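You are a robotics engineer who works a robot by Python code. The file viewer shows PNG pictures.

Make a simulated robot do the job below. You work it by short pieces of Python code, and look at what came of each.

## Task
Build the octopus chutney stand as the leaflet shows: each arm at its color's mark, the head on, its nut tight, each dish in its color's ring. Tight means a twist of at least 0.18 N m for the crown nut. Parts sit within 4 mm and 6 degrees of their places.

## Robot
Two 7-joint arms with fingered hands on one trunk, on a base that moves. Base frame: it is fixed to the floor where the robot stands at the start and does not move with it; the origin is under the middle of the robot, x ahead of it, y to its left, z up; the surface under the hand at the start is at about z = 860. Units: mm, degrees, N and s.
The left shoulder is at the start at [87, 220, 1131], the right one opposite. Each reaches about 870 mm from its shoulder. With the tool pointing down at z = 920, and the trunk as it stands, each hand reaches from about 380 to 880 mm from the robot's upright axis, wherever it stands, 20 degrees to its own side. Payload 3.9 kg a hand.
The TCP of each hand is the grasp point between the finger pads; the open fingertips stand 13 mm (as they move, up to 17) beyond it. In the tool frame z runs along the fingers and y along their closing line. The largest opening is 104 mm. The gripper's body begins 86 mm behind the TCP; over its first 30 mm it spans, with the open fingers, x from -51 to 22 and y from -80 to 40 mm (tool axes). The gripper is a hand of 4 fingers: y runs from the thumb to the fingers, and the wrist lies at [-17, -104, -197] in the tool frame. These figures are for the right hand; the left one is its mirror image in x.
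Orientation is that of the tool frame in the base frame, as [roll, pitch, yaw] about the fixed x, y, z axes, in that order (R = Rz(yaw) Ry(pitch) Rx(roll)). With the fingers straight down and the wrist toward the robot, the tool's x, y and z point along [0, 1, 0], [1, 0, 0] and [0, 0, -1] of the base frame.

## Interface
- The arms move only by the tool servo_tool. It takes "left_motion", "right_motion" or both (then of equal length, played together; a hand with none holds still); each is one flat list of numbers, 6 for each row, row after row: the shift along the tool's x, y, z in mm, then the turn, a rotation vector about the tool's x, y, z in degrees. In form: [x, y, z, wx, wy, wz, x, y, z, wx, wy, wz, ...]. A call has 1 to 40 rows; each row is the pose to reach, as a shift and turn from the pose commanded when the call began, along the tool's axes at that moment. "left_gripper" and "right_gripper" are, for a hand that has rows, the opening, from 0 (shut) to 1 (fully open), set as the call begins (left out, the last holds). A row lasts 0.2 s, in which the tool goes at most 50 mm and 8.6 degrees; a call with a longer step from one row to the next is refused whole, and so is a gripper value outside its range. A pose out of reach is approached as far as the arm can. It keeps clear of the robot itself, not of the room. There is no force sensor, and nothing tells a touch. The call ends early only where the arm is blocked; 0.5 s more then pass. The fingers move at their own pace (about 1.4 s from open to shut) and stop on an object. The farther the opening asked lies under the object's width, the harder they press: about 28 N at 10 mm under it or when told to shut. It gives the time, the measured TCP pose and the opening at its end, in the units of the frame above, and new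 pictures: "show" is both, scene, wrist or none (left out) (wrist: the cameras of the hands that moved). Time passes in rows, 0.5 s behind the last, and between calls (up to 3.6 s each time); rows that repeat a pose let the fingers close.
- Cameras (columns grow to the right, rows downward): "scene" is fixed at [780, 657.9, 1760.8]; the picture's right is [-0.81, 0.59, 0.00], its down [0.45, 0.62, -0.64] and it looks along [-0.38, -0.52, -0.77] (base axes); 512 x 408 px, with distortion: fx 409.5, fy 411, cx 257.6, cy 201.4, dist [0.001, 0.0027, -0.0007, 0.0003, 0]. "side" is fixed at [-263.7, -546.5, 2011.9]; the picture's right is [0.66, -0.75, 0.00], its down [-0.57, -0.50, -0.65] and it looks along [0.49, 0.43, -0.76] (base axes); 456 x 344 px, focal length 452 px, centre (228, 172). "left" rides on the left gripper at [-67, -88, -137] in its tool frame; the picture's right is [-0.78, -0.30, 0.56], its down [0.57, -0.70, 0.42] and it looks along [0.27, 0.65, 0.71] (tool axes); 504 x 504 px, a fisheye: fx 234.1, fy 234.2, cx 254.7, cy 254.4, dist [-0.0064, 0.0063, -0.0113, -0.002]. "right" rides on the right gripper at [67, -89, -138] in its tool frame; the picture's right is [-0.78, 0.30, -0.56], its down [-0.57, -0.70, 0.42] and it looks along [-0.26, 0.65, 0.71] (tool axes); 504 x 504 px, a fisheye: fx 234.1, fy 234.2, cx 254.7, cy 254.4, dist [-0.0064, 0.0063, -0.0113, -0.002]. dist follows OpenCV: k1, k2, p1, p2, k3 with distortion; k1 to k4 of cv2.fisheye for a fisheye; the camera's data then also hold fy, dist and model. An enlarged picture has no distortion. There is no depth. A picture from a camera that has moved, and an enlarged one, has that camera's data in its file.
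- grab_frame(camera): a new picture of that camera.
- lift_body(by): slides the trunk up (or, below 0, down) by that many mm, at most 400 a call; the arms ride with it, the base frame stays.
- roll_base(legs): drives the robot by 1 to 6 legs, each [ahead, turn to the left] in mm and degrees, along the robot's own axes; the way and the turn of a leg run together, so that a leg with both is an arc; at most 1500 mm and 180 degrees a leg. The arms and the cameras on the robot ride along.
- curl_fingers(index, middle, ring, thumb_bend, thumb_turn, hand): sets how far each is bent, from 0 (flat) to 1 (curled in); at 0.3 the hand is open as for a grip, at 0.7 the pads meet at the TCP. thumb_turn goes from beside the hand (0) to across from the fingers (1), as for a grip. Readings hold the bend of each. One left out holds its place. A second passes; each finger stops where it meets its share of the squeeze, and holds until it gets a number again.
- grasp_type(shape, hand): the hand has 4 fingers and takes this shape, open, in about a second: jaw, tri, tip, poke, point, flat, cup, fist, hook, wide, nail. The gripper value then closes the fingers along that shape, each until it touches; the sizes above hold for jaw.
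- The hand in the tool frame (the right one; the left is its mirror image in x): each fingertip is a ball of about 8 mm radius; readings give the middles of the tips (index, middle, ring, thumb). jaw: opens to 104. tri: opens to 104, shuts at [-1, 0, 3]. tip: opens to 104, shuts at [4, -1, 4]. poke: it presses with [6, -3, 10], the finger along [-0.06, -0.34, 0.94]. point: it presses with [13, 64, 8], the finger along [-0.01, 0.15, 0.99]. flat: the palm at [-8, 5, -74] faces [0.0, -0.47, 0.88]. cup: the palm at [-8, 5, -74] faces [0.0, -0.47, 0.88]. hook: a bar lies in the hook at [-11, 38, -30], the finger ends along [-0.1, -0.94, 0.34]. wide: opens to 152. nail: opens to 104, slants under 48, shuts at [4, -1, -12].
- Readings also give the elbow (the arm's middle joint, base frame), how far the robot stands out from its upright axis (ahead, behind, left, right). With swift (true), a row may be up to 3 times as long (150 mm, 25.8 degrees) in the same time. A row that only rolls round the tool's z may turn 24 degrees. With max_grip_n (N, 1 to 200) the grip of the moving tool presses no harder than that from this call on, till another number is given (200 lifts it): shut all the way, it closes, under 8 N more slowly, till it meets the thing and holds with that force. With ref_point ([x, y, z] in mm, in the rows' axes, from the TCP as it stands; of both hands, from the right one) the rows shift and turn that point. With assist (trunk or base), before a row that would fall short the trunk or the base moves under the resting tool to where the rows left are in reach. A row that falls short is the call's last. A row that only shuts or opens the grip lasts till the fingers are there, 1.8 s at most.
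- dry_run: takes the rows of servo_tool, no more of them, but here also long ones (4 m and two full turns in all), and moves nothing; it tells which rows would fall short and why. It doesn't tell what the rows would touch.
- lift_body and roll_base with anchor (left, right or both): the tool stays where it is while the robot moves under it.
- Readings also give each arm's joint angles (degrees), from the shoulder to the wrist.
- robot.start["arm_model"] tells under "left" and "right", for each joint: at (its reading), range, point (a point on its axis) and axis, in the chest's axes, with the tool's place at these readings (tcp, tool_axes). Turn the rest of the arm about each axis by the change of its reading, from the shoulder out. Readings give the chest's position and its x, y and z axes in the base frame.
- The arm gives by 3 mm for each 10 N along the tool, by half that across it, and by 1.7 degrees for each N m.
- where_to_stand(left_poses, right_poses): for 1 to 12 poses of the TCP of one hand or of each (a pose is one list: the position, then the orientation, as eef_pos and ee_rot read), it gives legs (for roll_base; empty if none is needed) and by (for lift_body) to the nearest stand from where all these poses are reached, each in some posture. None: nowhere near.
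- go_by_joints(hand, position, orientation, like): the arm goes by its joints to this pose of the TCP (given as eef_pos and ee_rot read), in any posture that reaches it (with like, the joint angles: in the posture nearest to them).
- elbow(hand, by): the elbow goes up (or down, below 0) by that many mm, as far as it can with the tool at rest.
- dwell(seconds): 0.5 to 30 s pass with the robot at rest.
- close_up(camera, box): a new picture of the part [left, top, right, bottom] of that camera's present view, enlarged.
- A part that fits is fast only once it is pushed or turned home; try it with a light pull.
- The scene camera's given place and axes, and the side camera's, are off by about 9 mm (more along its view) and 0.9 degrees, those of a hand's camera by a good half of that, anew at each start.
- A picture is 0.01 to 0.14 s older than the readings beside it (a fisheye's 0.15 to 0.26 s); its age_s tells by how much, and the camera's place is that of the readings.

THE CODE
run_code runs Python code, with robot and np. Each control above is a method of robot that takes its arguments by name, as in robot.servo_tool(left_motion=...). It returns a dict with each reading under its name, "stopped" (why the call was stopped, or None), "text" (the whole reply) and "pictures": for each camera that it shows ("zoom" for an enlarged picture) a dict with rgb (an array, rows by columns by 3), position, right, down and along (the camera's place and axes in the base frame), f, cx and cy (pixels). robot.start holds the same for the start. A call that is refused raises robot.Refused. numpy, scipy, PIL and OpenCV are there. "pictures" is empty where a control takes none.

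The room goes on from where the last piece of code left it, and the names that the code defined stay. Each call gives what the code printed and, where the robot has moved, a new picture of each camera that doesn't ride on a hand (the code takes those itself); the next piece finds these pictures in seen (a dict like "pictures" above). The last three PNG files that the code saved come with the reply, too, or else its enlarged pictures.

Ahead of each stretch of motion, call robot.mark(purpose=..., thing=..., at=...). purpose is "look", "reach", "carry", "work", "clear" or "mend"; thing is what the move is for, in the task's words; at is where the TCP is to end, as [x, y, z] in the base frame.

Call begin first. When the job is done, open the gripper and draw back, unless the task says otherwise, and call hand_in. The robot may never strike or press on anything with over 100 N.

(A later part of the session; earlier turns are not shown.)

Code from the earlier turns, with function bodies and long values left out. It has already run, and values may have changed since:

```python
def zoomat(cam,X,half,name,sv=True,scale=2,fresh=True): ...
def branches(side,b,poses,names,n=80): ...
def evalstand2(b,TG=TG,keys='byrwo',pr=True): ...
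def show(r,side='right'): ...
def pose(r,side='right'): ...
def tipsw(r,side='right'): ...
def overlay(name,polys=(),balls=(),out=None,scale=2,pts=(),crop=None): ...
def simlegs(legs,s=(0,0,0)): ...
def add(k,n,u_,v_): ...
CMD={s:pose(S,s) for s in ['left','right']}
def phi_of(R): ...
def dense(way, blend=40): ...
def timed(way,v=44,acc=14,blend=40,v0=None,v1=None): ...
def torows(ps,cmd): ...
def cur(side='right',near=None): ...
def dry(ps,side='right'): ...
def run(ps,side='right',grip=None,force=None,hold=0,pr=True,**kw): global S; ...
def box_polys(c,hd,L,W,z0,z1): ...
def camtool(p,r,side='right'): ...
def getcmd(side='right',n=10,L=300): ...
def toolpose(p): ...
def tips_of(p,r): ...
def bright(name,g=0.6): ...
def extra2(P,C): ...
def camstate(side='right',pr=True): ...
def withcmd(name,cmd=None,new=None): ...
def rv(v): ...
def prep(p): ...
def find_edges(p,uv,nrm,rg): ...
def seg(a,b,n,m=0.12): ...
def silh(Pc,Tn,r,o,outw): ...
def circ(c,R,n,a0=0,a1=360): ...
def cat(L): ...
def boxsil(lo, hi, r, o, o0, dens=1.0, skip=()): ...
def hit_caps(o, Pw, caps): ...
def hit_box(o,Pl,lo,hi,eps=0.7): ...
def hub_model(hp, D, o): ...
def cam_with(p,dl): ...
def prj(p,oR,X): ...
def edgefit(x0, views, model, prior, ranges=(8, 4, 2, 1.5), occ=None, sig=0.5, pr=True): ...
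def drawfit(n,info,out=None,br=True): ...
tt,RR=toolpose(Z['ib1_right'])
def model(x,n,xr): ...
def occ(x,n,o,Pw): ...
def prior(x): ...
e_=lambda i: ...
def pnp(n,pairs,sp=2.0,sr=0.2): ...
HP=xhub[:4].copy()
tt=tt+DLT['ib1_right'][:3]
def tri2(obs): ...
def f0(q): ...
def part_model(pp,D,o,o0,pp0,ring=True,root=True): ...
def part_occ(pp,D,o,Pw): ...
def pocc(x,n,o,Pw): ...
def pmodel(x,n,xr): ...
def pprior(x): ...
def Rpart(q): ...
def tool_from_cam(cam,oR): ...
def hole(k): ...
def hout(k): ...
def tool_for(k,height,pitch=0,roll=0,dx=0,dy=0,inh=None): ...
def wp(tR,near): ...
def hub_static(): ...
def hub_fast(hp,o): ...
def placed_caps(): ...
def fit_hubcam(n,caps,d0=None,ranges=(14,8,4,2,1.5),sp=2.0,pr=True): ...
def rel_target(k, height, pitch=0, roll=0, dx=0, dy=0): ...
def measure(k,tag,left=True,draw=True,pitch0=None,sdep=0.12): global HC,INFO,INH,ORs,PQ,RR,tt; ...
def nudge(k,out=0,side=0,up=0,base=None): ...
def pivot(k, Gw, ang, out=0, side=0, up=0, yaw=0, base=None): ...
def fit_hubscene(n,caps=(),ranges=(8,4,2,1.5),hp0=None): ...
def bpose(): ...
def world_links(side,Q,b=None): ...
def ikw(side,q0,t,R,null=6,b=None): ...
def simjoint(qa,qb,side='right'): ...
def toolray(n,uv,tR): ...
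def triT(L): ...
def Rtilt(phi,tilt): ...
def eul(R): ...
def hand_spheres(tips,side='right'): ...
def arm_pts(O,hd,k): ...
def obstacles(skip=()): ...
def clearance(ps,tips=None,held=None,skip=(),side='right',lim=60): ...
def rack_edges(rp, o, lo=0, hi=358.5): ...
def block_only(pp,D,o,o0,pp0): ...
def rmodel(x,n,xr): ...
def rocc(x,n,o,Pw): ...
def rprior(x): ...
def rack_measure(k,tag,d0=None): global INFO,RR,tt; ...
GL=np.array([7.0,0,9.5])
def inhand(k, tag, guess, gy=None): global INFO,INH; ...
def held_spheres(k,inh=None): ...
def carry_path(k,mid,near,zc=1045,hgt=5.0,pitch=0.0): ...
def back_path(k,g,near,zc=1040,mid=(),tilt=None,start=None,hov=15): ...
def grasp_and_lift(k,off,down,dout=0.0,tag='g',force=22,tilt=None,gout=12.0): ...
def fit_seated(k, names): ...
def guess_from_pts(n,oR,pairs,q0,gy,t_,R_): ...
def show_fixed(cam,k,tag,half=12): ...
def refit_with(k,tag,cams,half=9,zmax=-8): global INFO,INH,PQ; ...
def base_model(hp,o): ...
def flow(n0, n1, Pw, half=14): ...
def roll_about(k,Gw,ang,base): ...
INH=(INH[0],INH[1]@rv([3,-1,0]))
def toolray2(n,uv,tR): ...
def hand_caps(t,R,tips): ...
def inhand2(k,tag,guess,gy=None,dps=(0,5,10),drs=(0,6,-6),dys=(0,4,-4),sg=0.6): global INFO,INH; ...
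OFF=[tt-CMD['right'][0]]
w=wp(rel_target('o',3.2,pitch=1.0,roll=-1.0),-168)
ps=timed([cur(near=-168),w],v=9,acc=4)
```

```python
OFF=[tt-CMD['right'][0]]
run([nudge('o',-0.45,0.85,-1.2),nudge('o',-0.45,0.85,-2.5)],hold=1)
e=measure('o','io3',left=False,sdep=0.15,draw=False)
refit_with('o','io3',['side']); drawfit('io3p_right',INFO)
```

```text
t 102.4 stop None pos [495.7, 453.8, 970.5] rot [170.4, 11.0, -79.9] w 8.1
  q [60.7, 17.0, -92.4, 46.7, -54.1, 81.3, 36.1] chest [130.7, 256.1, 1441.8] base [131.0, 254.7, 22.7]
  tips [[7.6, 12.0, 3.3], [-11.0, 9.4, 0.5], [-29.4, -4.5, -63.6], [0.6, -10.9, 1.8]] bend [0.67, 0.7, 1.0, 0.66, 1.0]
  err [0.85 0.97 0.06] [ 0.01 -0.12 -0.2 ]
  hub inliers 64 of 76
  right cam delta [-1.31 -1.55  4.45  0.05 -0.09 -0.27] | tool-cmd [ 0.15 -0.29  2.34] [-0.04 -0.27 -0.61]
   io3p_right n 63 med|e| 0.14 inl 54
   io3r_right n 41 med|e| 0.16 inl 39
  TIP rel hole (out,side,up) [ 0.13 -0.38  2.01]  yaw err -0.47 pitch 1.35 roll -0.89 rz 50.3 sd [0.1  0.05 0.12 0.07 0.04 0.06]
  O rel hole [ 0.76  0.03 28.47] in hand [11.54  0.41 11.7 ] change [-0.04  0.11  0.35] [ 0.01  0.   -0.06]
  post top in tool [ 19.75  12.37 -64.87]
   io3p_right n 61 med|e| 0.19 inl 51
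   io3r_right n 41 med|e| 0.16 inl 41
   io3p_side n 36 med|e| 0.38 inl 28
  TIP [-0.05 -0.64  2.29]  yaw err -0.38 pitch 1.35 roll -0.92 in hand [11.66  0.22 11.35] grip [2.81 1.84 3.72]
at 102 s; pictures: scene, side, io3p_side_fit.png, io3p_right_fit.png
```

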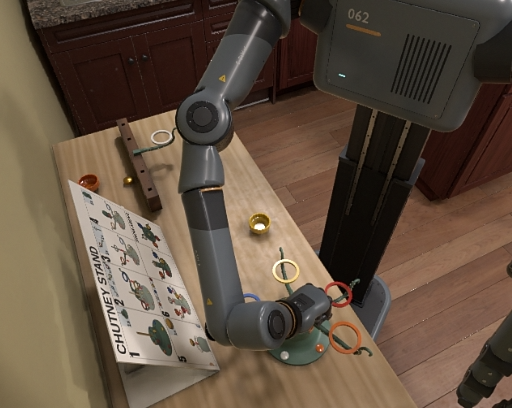

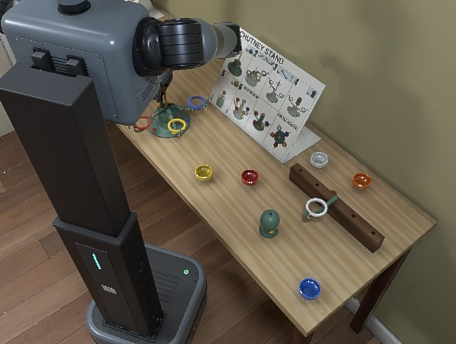

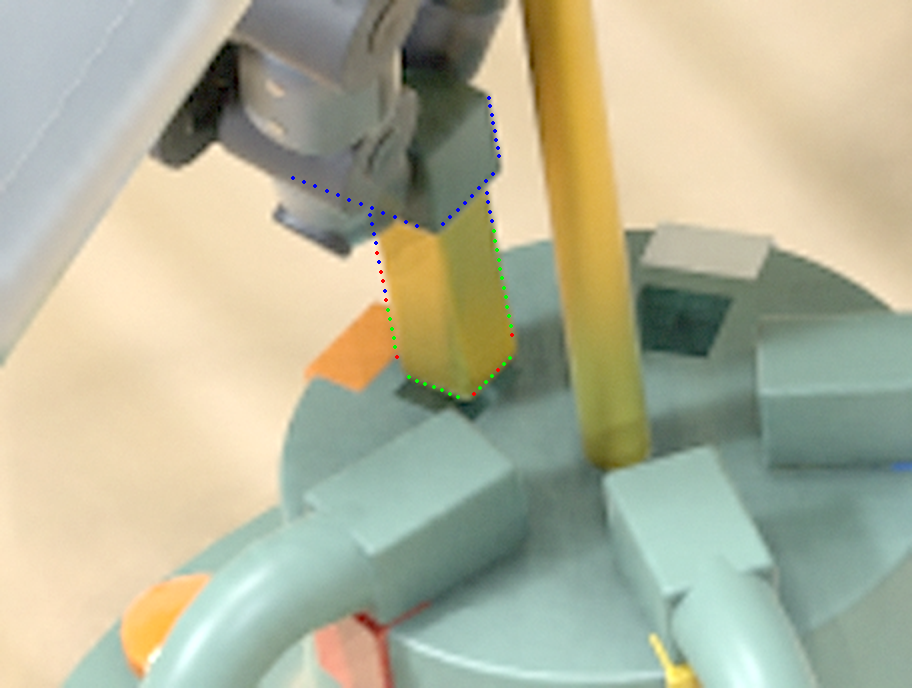

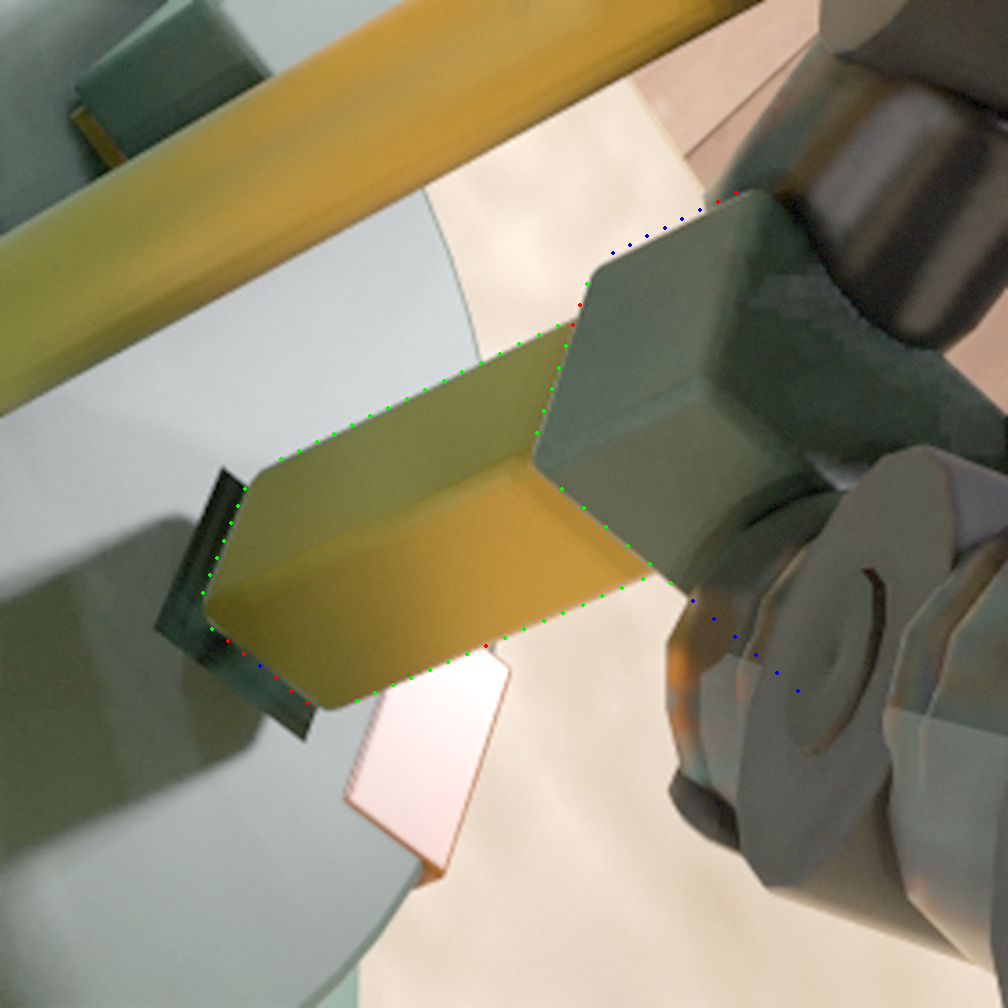

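```python
OFF=[tt-CMD['right'][0]]
robot.mark(purpose='carry',thing='orange arm',at=[float(v) for v in tt+[0,0,-28]])
run([nudge('o',0,0.55,-1.2),nudge('o',0,0.55,-3.2),nudge('o',0,0.55,-5.4)],hold=1)
e=measure('o','io4',left=False,sdep=0.15,draw=False)
show_fixed('side','o','io4'); drawfit('io4p_right',INFO)
```

```text
t 103.3 stop None pos [495.7, 453.9, 965.3] rot [170.4, 11.0, -79.9] w 7.7
  q [60.3, 16.3, -92.6, 45.5, -54.1, 81.3, 35.5] chest [130.4, 256.4, 1441.8] base [131.0, 254.7, 22.7]
  tips [[7.8, 10.6, 3.6], [-11.1, 8.6, 1.9], [-29.4, -4.5, -63.6], [0.2, -11.0, 2.0]] bend [0.67, 0.7, 1.0, 0.66, 1.0]
  err [1.39 1.18 0.26] [ 0.01 -0.12 -0.2 ]
  hub inliers 65 of 76
  right cam delta [-1.24 -1.82  3.73 -0.01 -0.1  -0.21] | tool-cmd [0.02 0.06 3.23] [ 0.04 -0.13 -0.54]
   io4p_right n 48 med|e| 0.05 inl 43
   io4r_right n 42 med|e| 0.22 inl 42
  TIP rel hole (out,side,up) [-0.05 -0.31 -2.45]  yaw err 0.79 pitch 2.76 roll -1.15 rz 50.3 sd [0.13 0.06 0.13 0.07 0.05 0.06]
  O rel hole [ 1.22  0.24 23.99] in hand [11.46  0.02 11.61] change [-0.2  -0.2   0.26] [-0.39  1.51  1.12]
  post top in tool [ 19.1   12.68 -69.4 ]
at 103 s; pictures: scene, side, io4_side_fit.png, io4p_right_fit.png
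```

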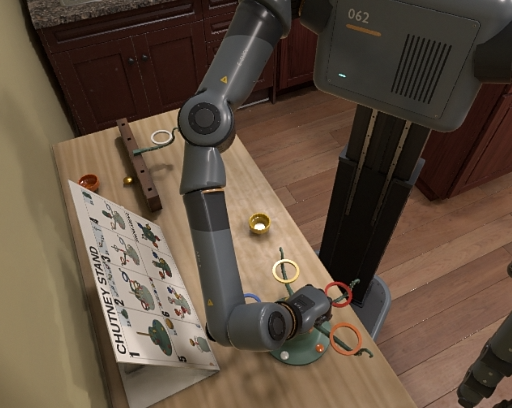

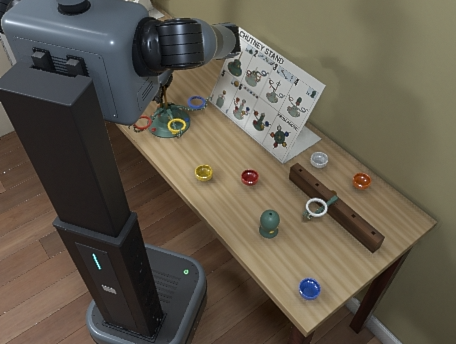

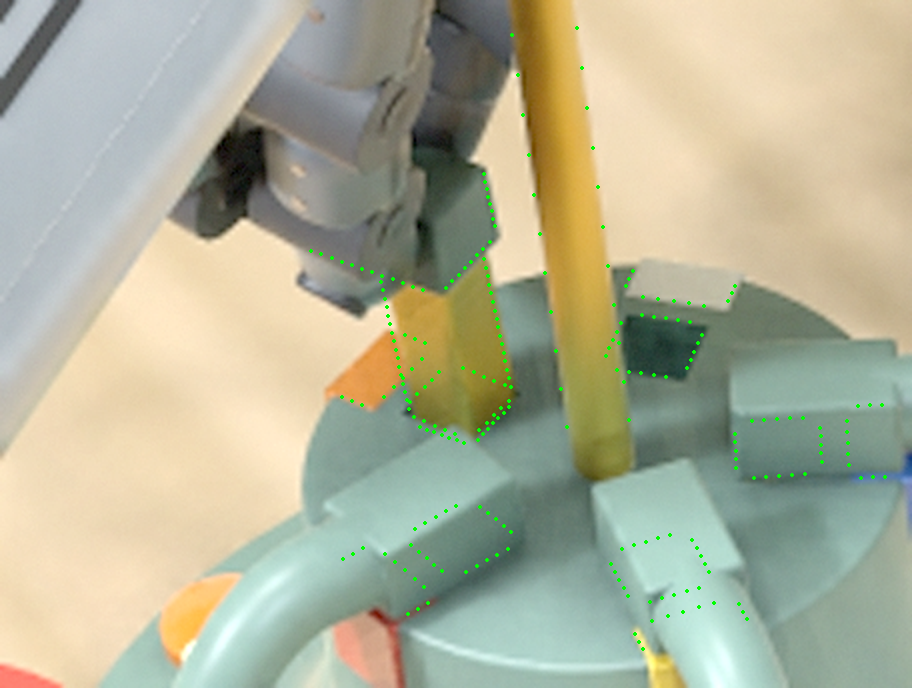

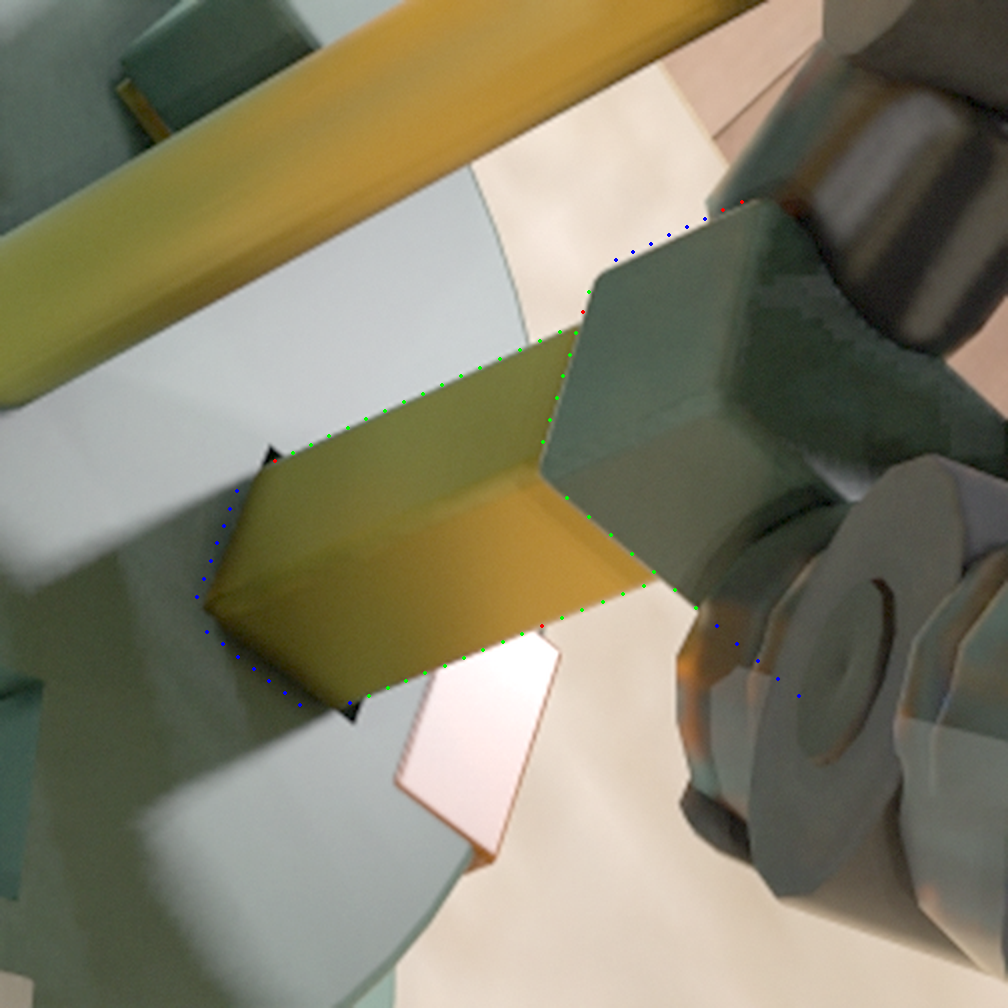

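```python
OFF=[tt-CMD['right'][0]]
run([nudge('o',-0.35,-0.05,-2.2),nudge('o',-0.65,-0.1,-5.2),nudge('o',-0.8,-0.1,-8.2)],hold=1)
e=measure('o','io5',left=False,sdep=0.15,draw=False)
zoomat('side',HP[:3]+[0,0,70],26,'io5_side'); drawfit('io5p_right',INFO)
clearance([(tt,RR)],lim=15)
```

```text
t 104.4 stop None pos [493.8, 453.1, 959.0] rot [170.4, 10.7, -79.9] w 7.7
  q [59.9, 15.1, -93.0, 43.7, -54.1, 81.3, 34.9] chest [130.9, 256.7, 1441.4] base [131.0, 254.7, 22.7]
  tips [[7.8, 10.6, 3.6], [-11.1, 8.6, 1.9], [-29.4, -4.5, -63.6], [0.2, -11.0, 2.0]] bend [0.67, 0.7, 1.0, 0.66, 1.0]
  err [-0.77  1.14  2.16] [-0.28 -0.18 -0.2 ]
  hub inliers 68 of 79
  right cam delta [-0.57 -2.25  3.33  0.08 -0.17 -0.31] | tool-cmd [-1.19  0.5   3.34] [-0.22 -0.35 -0.68]
   io5p_right n 35 med|e| 0.07 inl 31
   io5r_right n 41 med|e| 0.25 inl 40
  TIP rel hole (out,side,up) [ -0.01   0.19 -10.55]  yaw err 0.71 pitch 2.60 roll -1.82 rz 50.3 sd [0.14 0.07 0.14 0.08 0.05 0.07]
  O rel hole [ 1.17  1.05 15.88] in hand [11.32 -0.17 11.66] change [-0.14 -0.18  0.05] [-0.5  -0.47  0.03]
  post top in tool [ 17.81  12.71 -77.34]
{'post': (6.4, 0, array([   0.,   20., -100.])), 'stand r': (13.5, 0, array([ 8., 11.,  4.]))}
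at 104 s; pictures: scene, side, io5_side.png, io5p_right_fit.png
```

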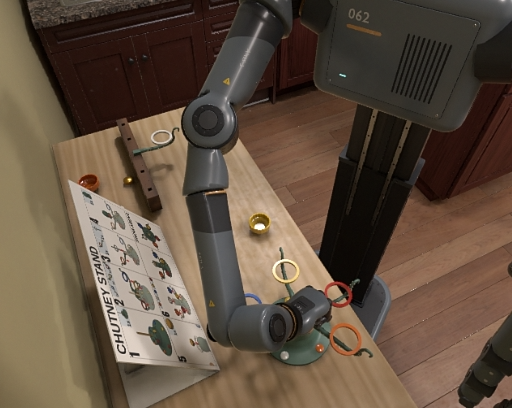

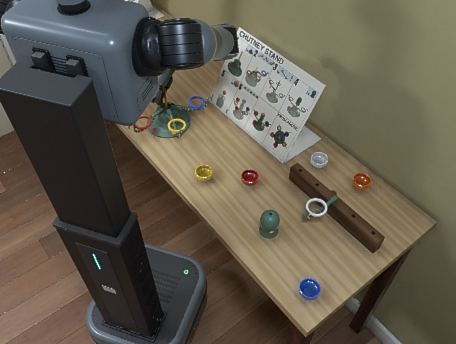

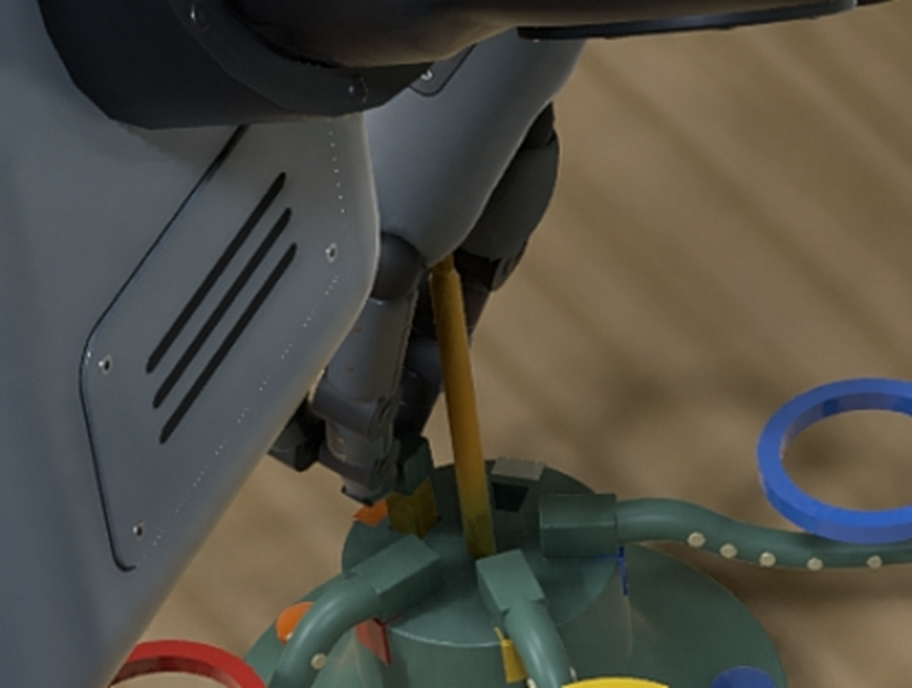

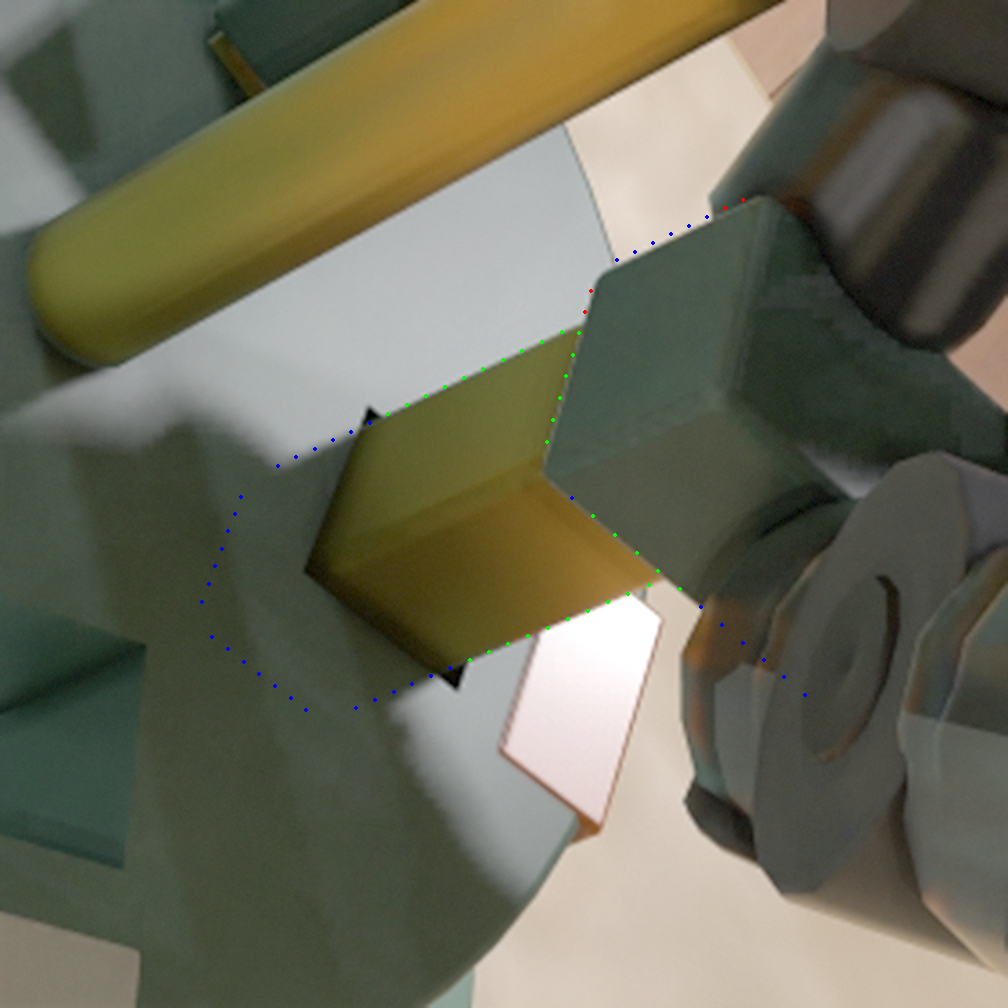

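```python
OFF=[tt-CMD['right'][0]]
Gw=PQ[:3]+Rpart(PQ)@[7,0,10.5]
plan=[(0,0,0,0),(0,0,0,0),(1.0,-0.1,-0.1,-0.2),(3,-0.2,-0.2,-0.8),(5.5,-0.3,-0.3,-1.8),(8,-0.3,-0.4,-3.2),(9.5,-0.3,-0.5,-5)]
ps=[pivot('o',Gw,*p_) for p_ in plan]
for p_ in ps+[pivot('o',Gw,9.5,-0.5,-0.5,-15.5)]:
    print((p_[1].T@(HP[:3]+[0,0,103]-p_[0]-OFF[0])).round(1),end=' '); clearance([(p_[0]+OFF[0],p_[1])],lim=15)
```

```text
[ 17.4  13.5 -77.3] {'post': (6.1, 0, array([   0.,   20., -100.])), 'stand r': (13.4, 0, array([ 8., 11.,  4.]))}
[ 17.4  13.5 -77.3] {'post': (6.1, 0, array([   0.,   20., -100.])), 'stand r': (13.4, 0, array([ 8., 11.,  4.]))}
[ 18.7  13.5 -77.2] {'post': (6.9, 0, array([   0.,   20., -100.])), 'stand r': (13.3, 0, array([ 8., 11.,  4.]))}
[ 21.4  13.6 -77.1] {'post': (8.5, 0, array([   0.,   20., -100.])), 'stand r': (13.0, 0, array([ 8., 11.,  4.]))}
[ 24.7  13.6 -77.2] {'post': (10.5, 0, array([   0.,   20., -100.])), 'stand r': (12.5, 0, array([ 8., 11.,  4.]))}
[ 28.1  13.7 -77.5] {'post': (12.7, 0, array([   0.,   20., -100.])), 'stand r': (11.8, 0, array([ 8., 11.,  4.]))}
[ 30.2  13.9 -78.6] {'post': (13.5, 0, array([   0.,   20., -100.])), 'stand r': (10.8, 0, array([ 8., 11.,  4.]))}
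[ 29.8  15.6 -88.9] {'post': (7.3, 0, array([   0.,   20., -100.])), 'stand r': (5.7, 0, array([ 8., 16.,  0.]))}
at 104 s; pictures: none, as the robot has not moved
```

```python
robot.mark(purpose='work',thing='orange arm',at=[float(v) for v in tt+[0,0,-15.5]])
run(ps,grip=0,force=8,hold=1)
Ow=PQ[:3]+[0,0,-5]; tn,Rn=CMD['right'][0]+OFF[0],CMD['right'][1]
INH=(Rn.T@(Ow-tn),Rn.T@Rpart(PQ))
measure('o','io6',left=False,sdep=0.3,draw=False); drawfit('io6p_right',INFO); drawfit('io6r_right',INFO); drawfit('io6_right',INFO)
```

```text
t 106.1 stop None pos [494.5, 453.8, 951.9] rot [170.6, 1.7, -79.9] w 10.7
  q [61.8, 7.5, -96.5, 33.2, -54.6, 86.3, 39.3] chest [131.3, 257.0, 1441.4] base [131.0, 254.7, 22.7]
  tips [[7.8, 10.6, 3.6], [-10.6, 10.4, 2.5], [-29.4, -4.5, -63.6], [-0.2, -14.5, 2.0]] bend [0.67, 0.69, 1.0, 0.65, 1.0]
  err [-0.51  1.52  0.34] [ 0.2  -0.06 -0.2 ]
  hub inliers 56 of 71
  right cam delta [-1.48 -3.08  2.88  0.29  0.04 -0.09] | tool-cmd [-0.82  0.63  2.24] [ 0.61 -0.28 -0.37]
   io6p_right n 23 med|e| 0.63 inl 13
   io6r_right n 12 med|e| 0.51 inl 7
  TIP rel hole (out,side,up) [  0.59  -1.58 -17.51]  yaw err 1.17 pitch 2.23 roll -2.73 rz 50.6 sd [0.27 0.09 0.32 0.19 0.15 0.19]
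  O rel hole [ 1.6 -0.3  8.9] in hand [ 9.3  -0.86 13.74] change [-0.23 -1.03  0.63] [-0.55  0.13  0.84]
  post top in tool [ 29.49  13.78 -80.01]
at 106 s; pictures: scene, side, io6p_right_fit.png, io6r_right_fit.png, io6_right_fit.png
```

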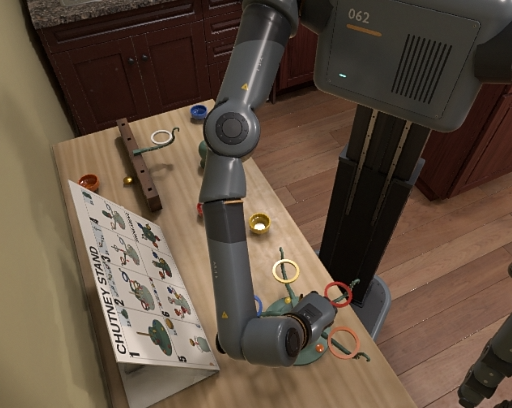

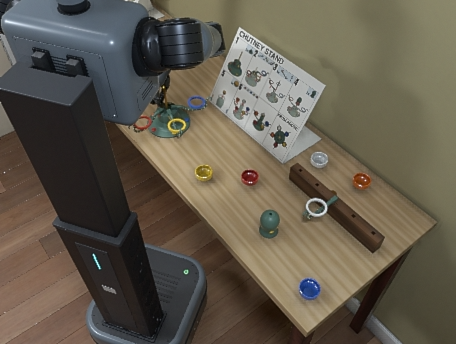

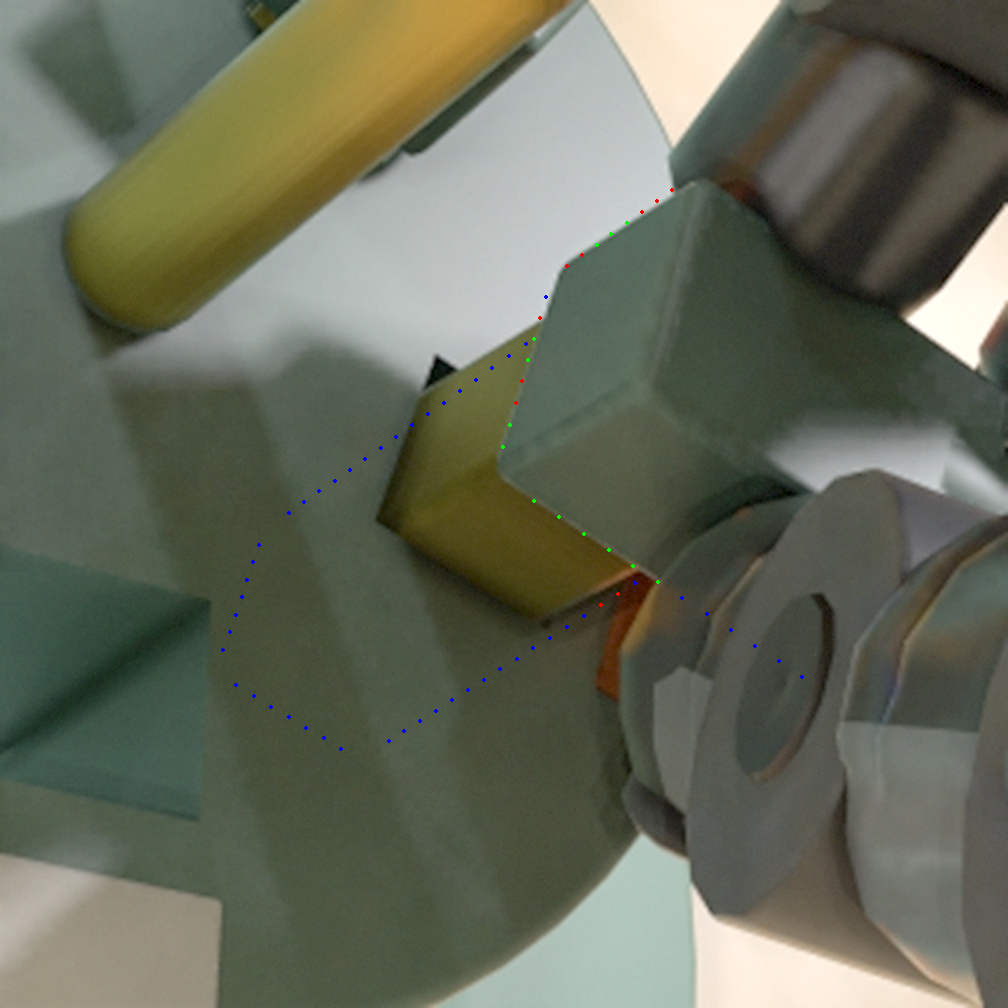

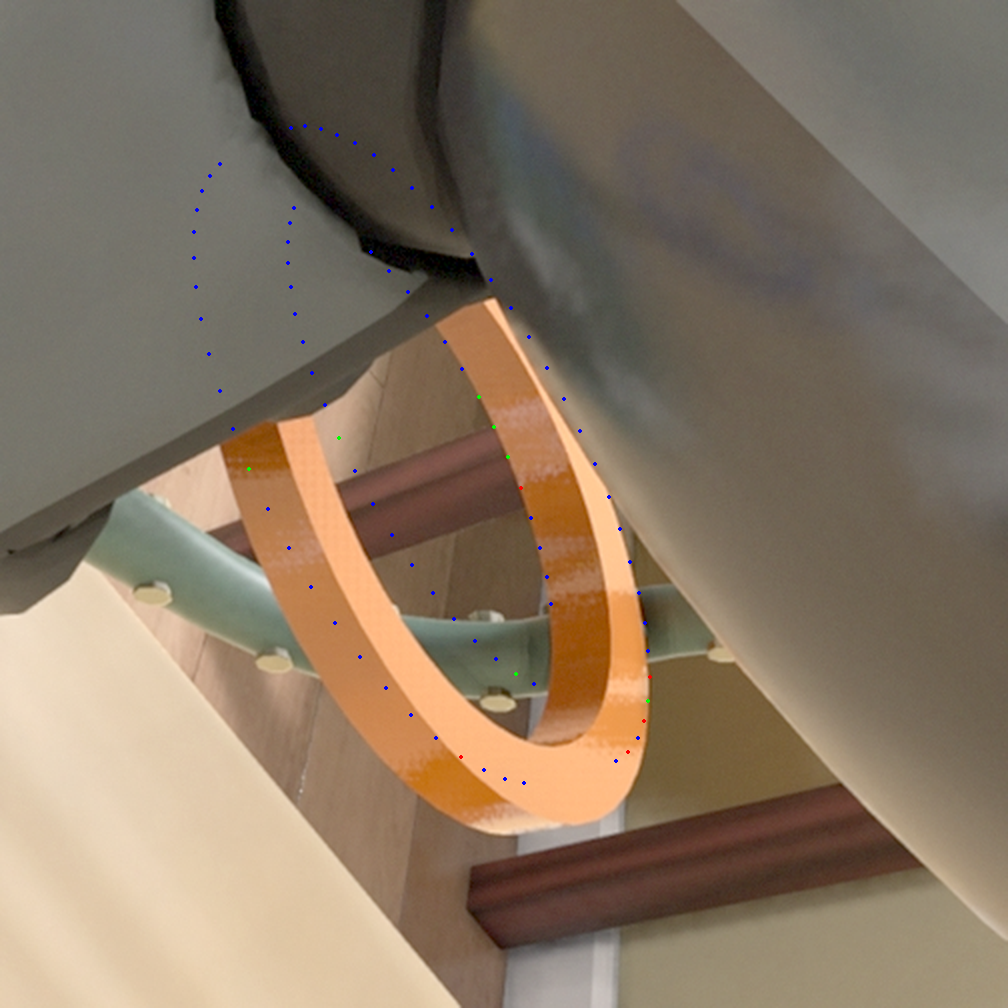

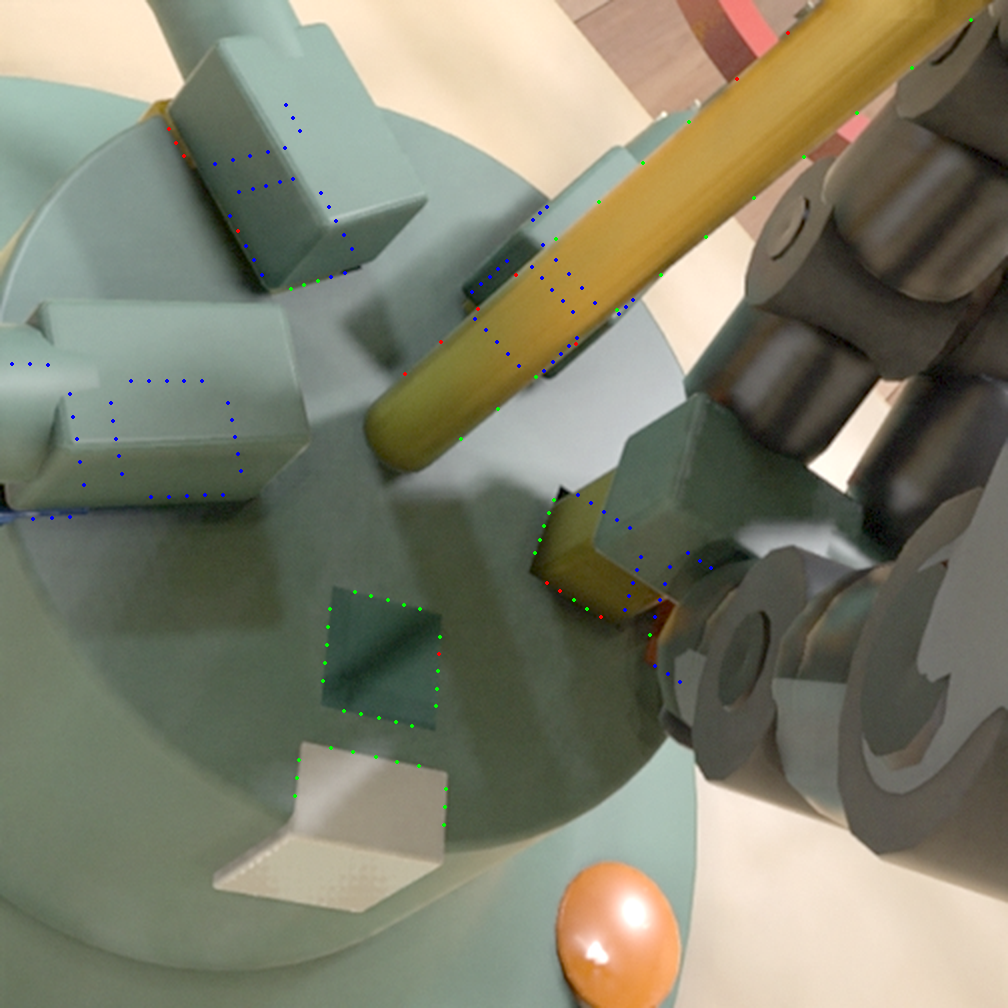

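```python
INH=(INH[0],INH[1]@rv([3,2,-1]))
inhand('o','io6h',INH,gy=0.3)
measure('o','io6',left=False,sdep=0.3,draw=False); drawfit('io6p_right',INFO); drawfit('io6r_right',INFO)
```

```text
inliers 56 O in hand [10.13 -1.49 11.77] grip pt [ 2.35 -0.04  3.03] yaw 362.80304837747263 pitch 3.0906622536549295 roll 2.26826600848277
  hub inliers 56 of 71
  right cam delta [-1.59 -2.83  2.88  0.26 -0.   -0.  ] | tool-cmd [-0.91  0.62  2.12] [ 0.57 -0.32 -0.28]
   io6p_right n 31 med|e| 0.50 inl 19
   io6r_right n 39 med|e| 0.26 inl 36
  TIP rel hole (out,side,up) [ -0.6   -0.01 -15.99]  yaw err 1.50 pitch 2.87 roll 2.25 rz 50.2 sd [0.23 0.08 0.27 0.13 0.07 0.11]
  O rel hole [ 0.76 -1.02 10.42] in hand [10.05 -1.4  11.98] change [-0.08  0.09  0.2 ] [0.04 0.03 0.03]
  post top in tool [ 29.55  13.71 -80.12]
at 106 s; pictures: io6hr_right_fit.png, io6p_right_fit.png, io6r_right_fit.png
```

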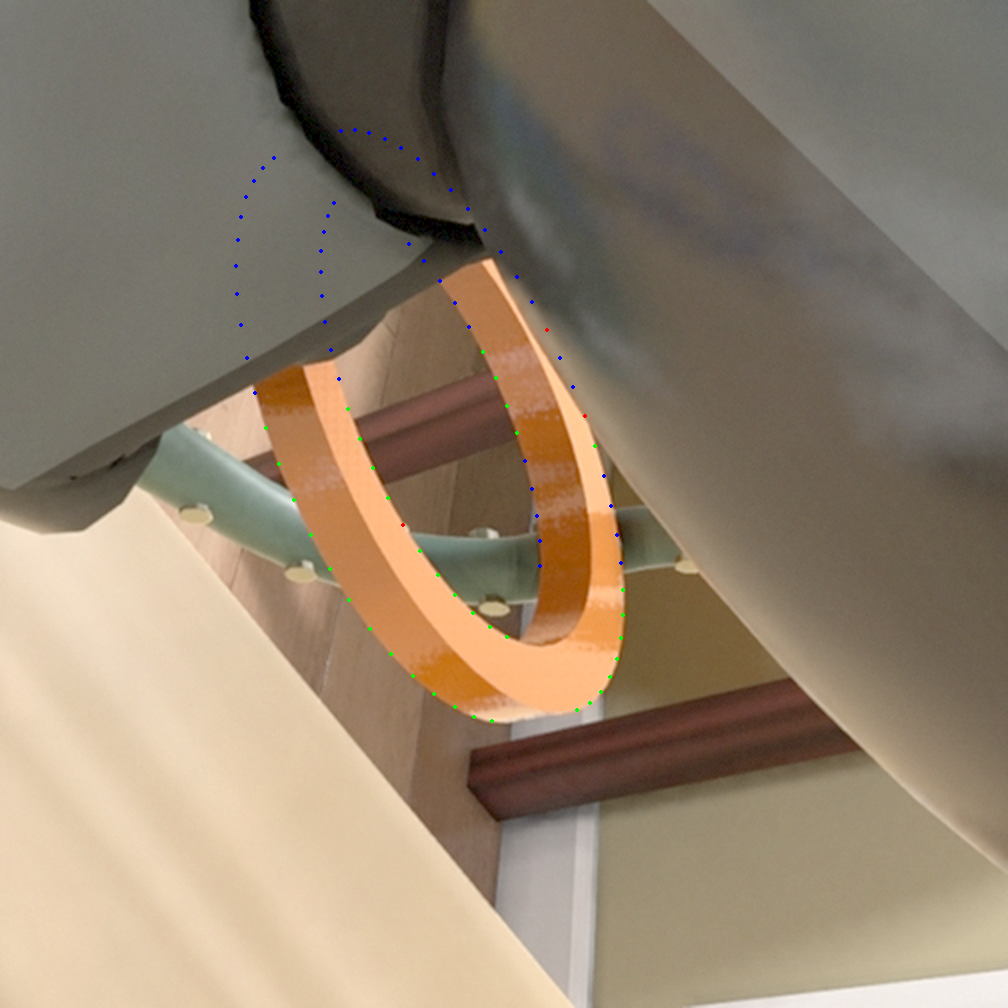

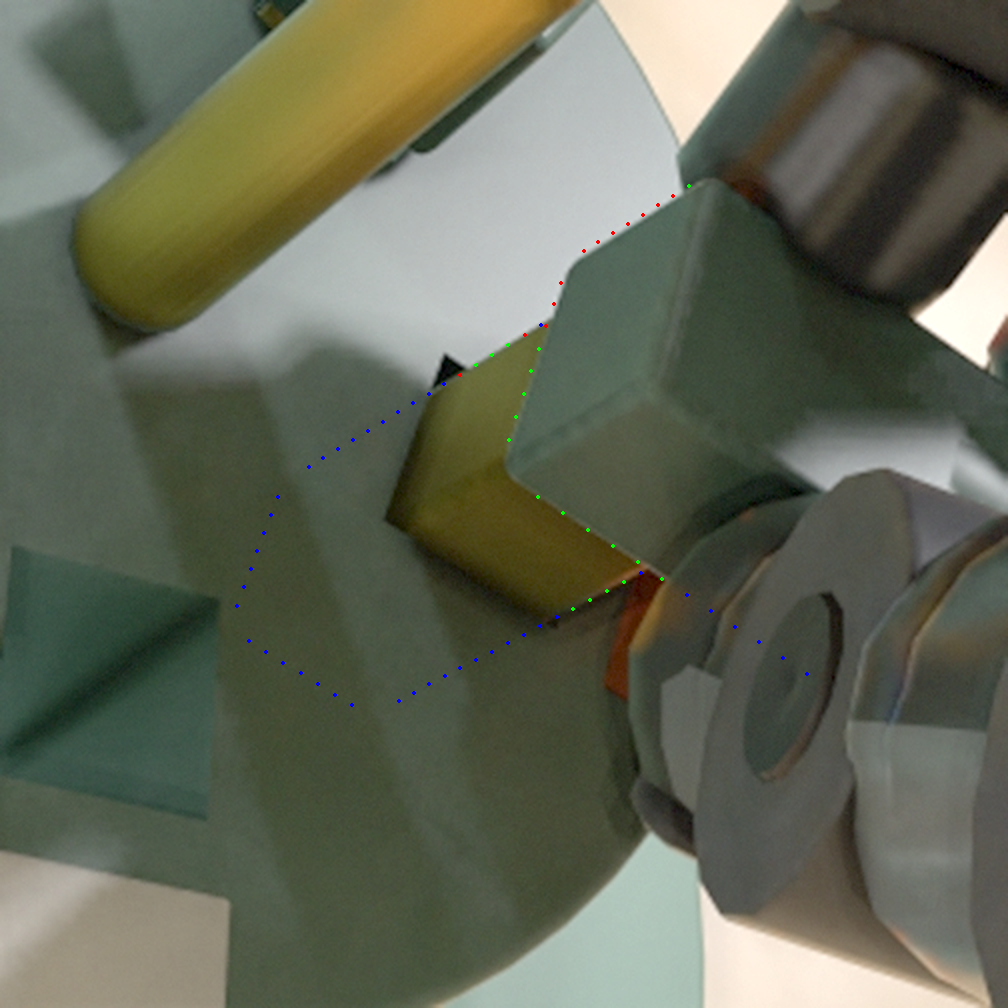

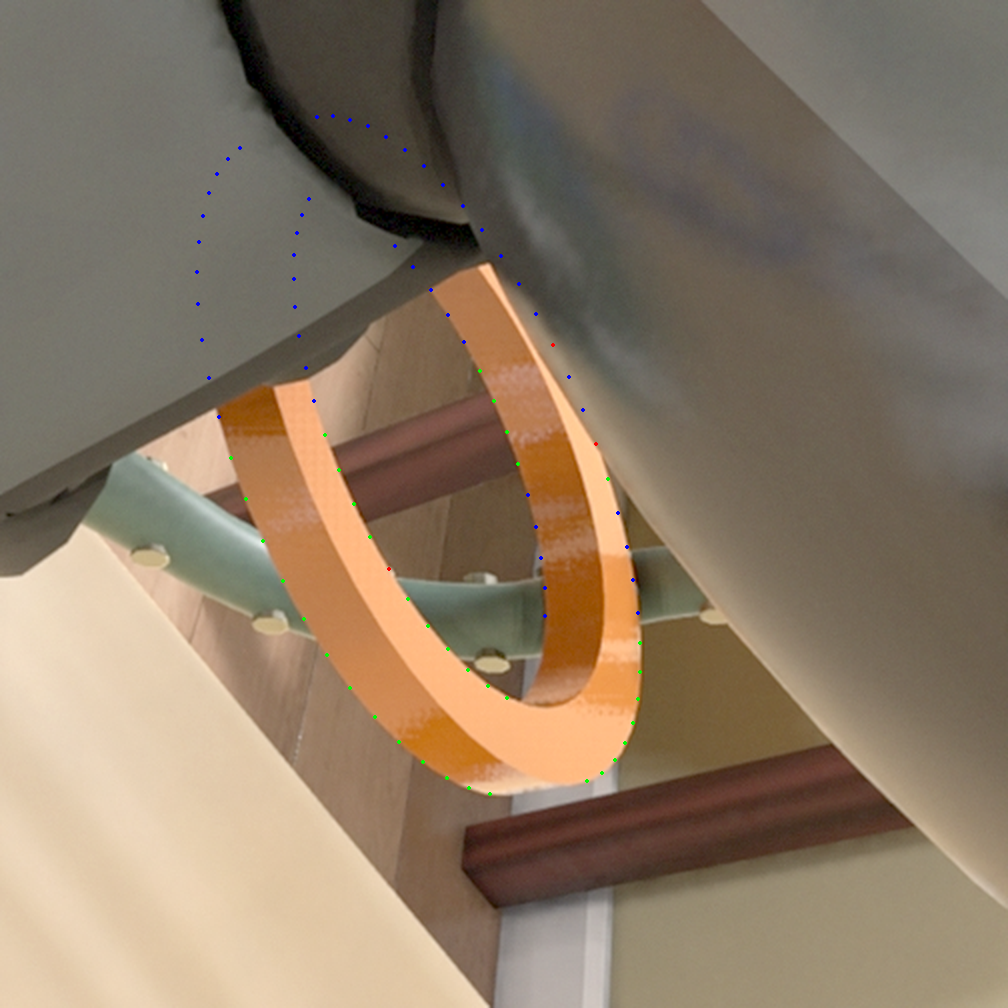

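```python
OFF=[tt-CMD['right'][0]]
Gw=PQ[:3]+Rpart(PQ)@GL
print(wp(roll_about('o',Gw,-3,CMD['right']),-168)[2],wp(CMD['right'],-168)[2])
ps=[nudge('o',o_,s_,z_,base=roll_about('o',Gw,a_,CMD['right'])) for a_,o_,s_,z_ in [(-0.5,0,0.2,-1.3),(-1.3,-0.1,0.45,-3.8),(-2.2,-0.2,0.6,-6.8),(-3,-0.3,0.7,-9.6),(-3,-0.3,0.7,-11.8)]]
clearance([(p_[0]+OFF[0],p_[1]) for p_ in ps],lim=15)
run(ps,hold=1)
INH=(INH[0],INH[1]@rv([2,-0.7,0]))
measure('o','io7',left=False,sdep=0.3,draw=False); drawfit('io7p_right',INFO); drawfit('io7r_right',INFO)
```

```text
[-6.49 -1.59  0.09] [-9.49 -1.53  0.13]
{'post': (6.9, 4, array([   0.,   20., -100.])), 'stand r': (3.1, 4, array([ 8., 26., -6.]))}
t 107.4 stop None pos [493.6, 452.8, 943.9] rot [173.8, 1.7, -79.5] w 11.4
  q [61.9, 8.3, -97.1, 35.7, -56.3, 83.1, 40.5] chest [130.4, 256.2, 1441.6] base [131.0, 254.7, 22.6]
  tips [[7.8, 10.6, 3.6], [-10.6, 10.4, 2.5], [-29.4, -4.5, -63.6], [-0.1, -13.2, 2.0]] bend [0.67, 0.68, 1.0, 0.65, 1.0]
  err [-0.62  0.99  4.11] [ 0.17 -0.27  0.11]
  hub inliers 53 of 69
  right cam delta [-0.07 -1.3   1.16  0.01  0.23 -0.04] | tool-cmd [-0.07  0.81  5.52] [0.1  0.1  0.01]
   io7p_right n 22 med|e| 0.13 inl 15
   io7r_right n 38 med|e| 0.17 inl 36
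  TIP rel hole (out,side,up) [ -0.55  -0.29 -23.86]  yaw err 0.87 pitch 1.86 roll 1.63 rz 49.6 sd [0.22 0.07 0.28 0.13 0.07 0.11]
  O rel hole [ 0.31 -1.03  2.58] in hand [10.13 -0.78 11.56] change [ 0.07  0.61 -0.42] [-0.1  -0.79 -0.78]
  post top in tool [ 29.46  11.33 -88.76]
at 107 s; pictures: scene, side, io7p_right_fit.png, io7r_right_fit.png
```

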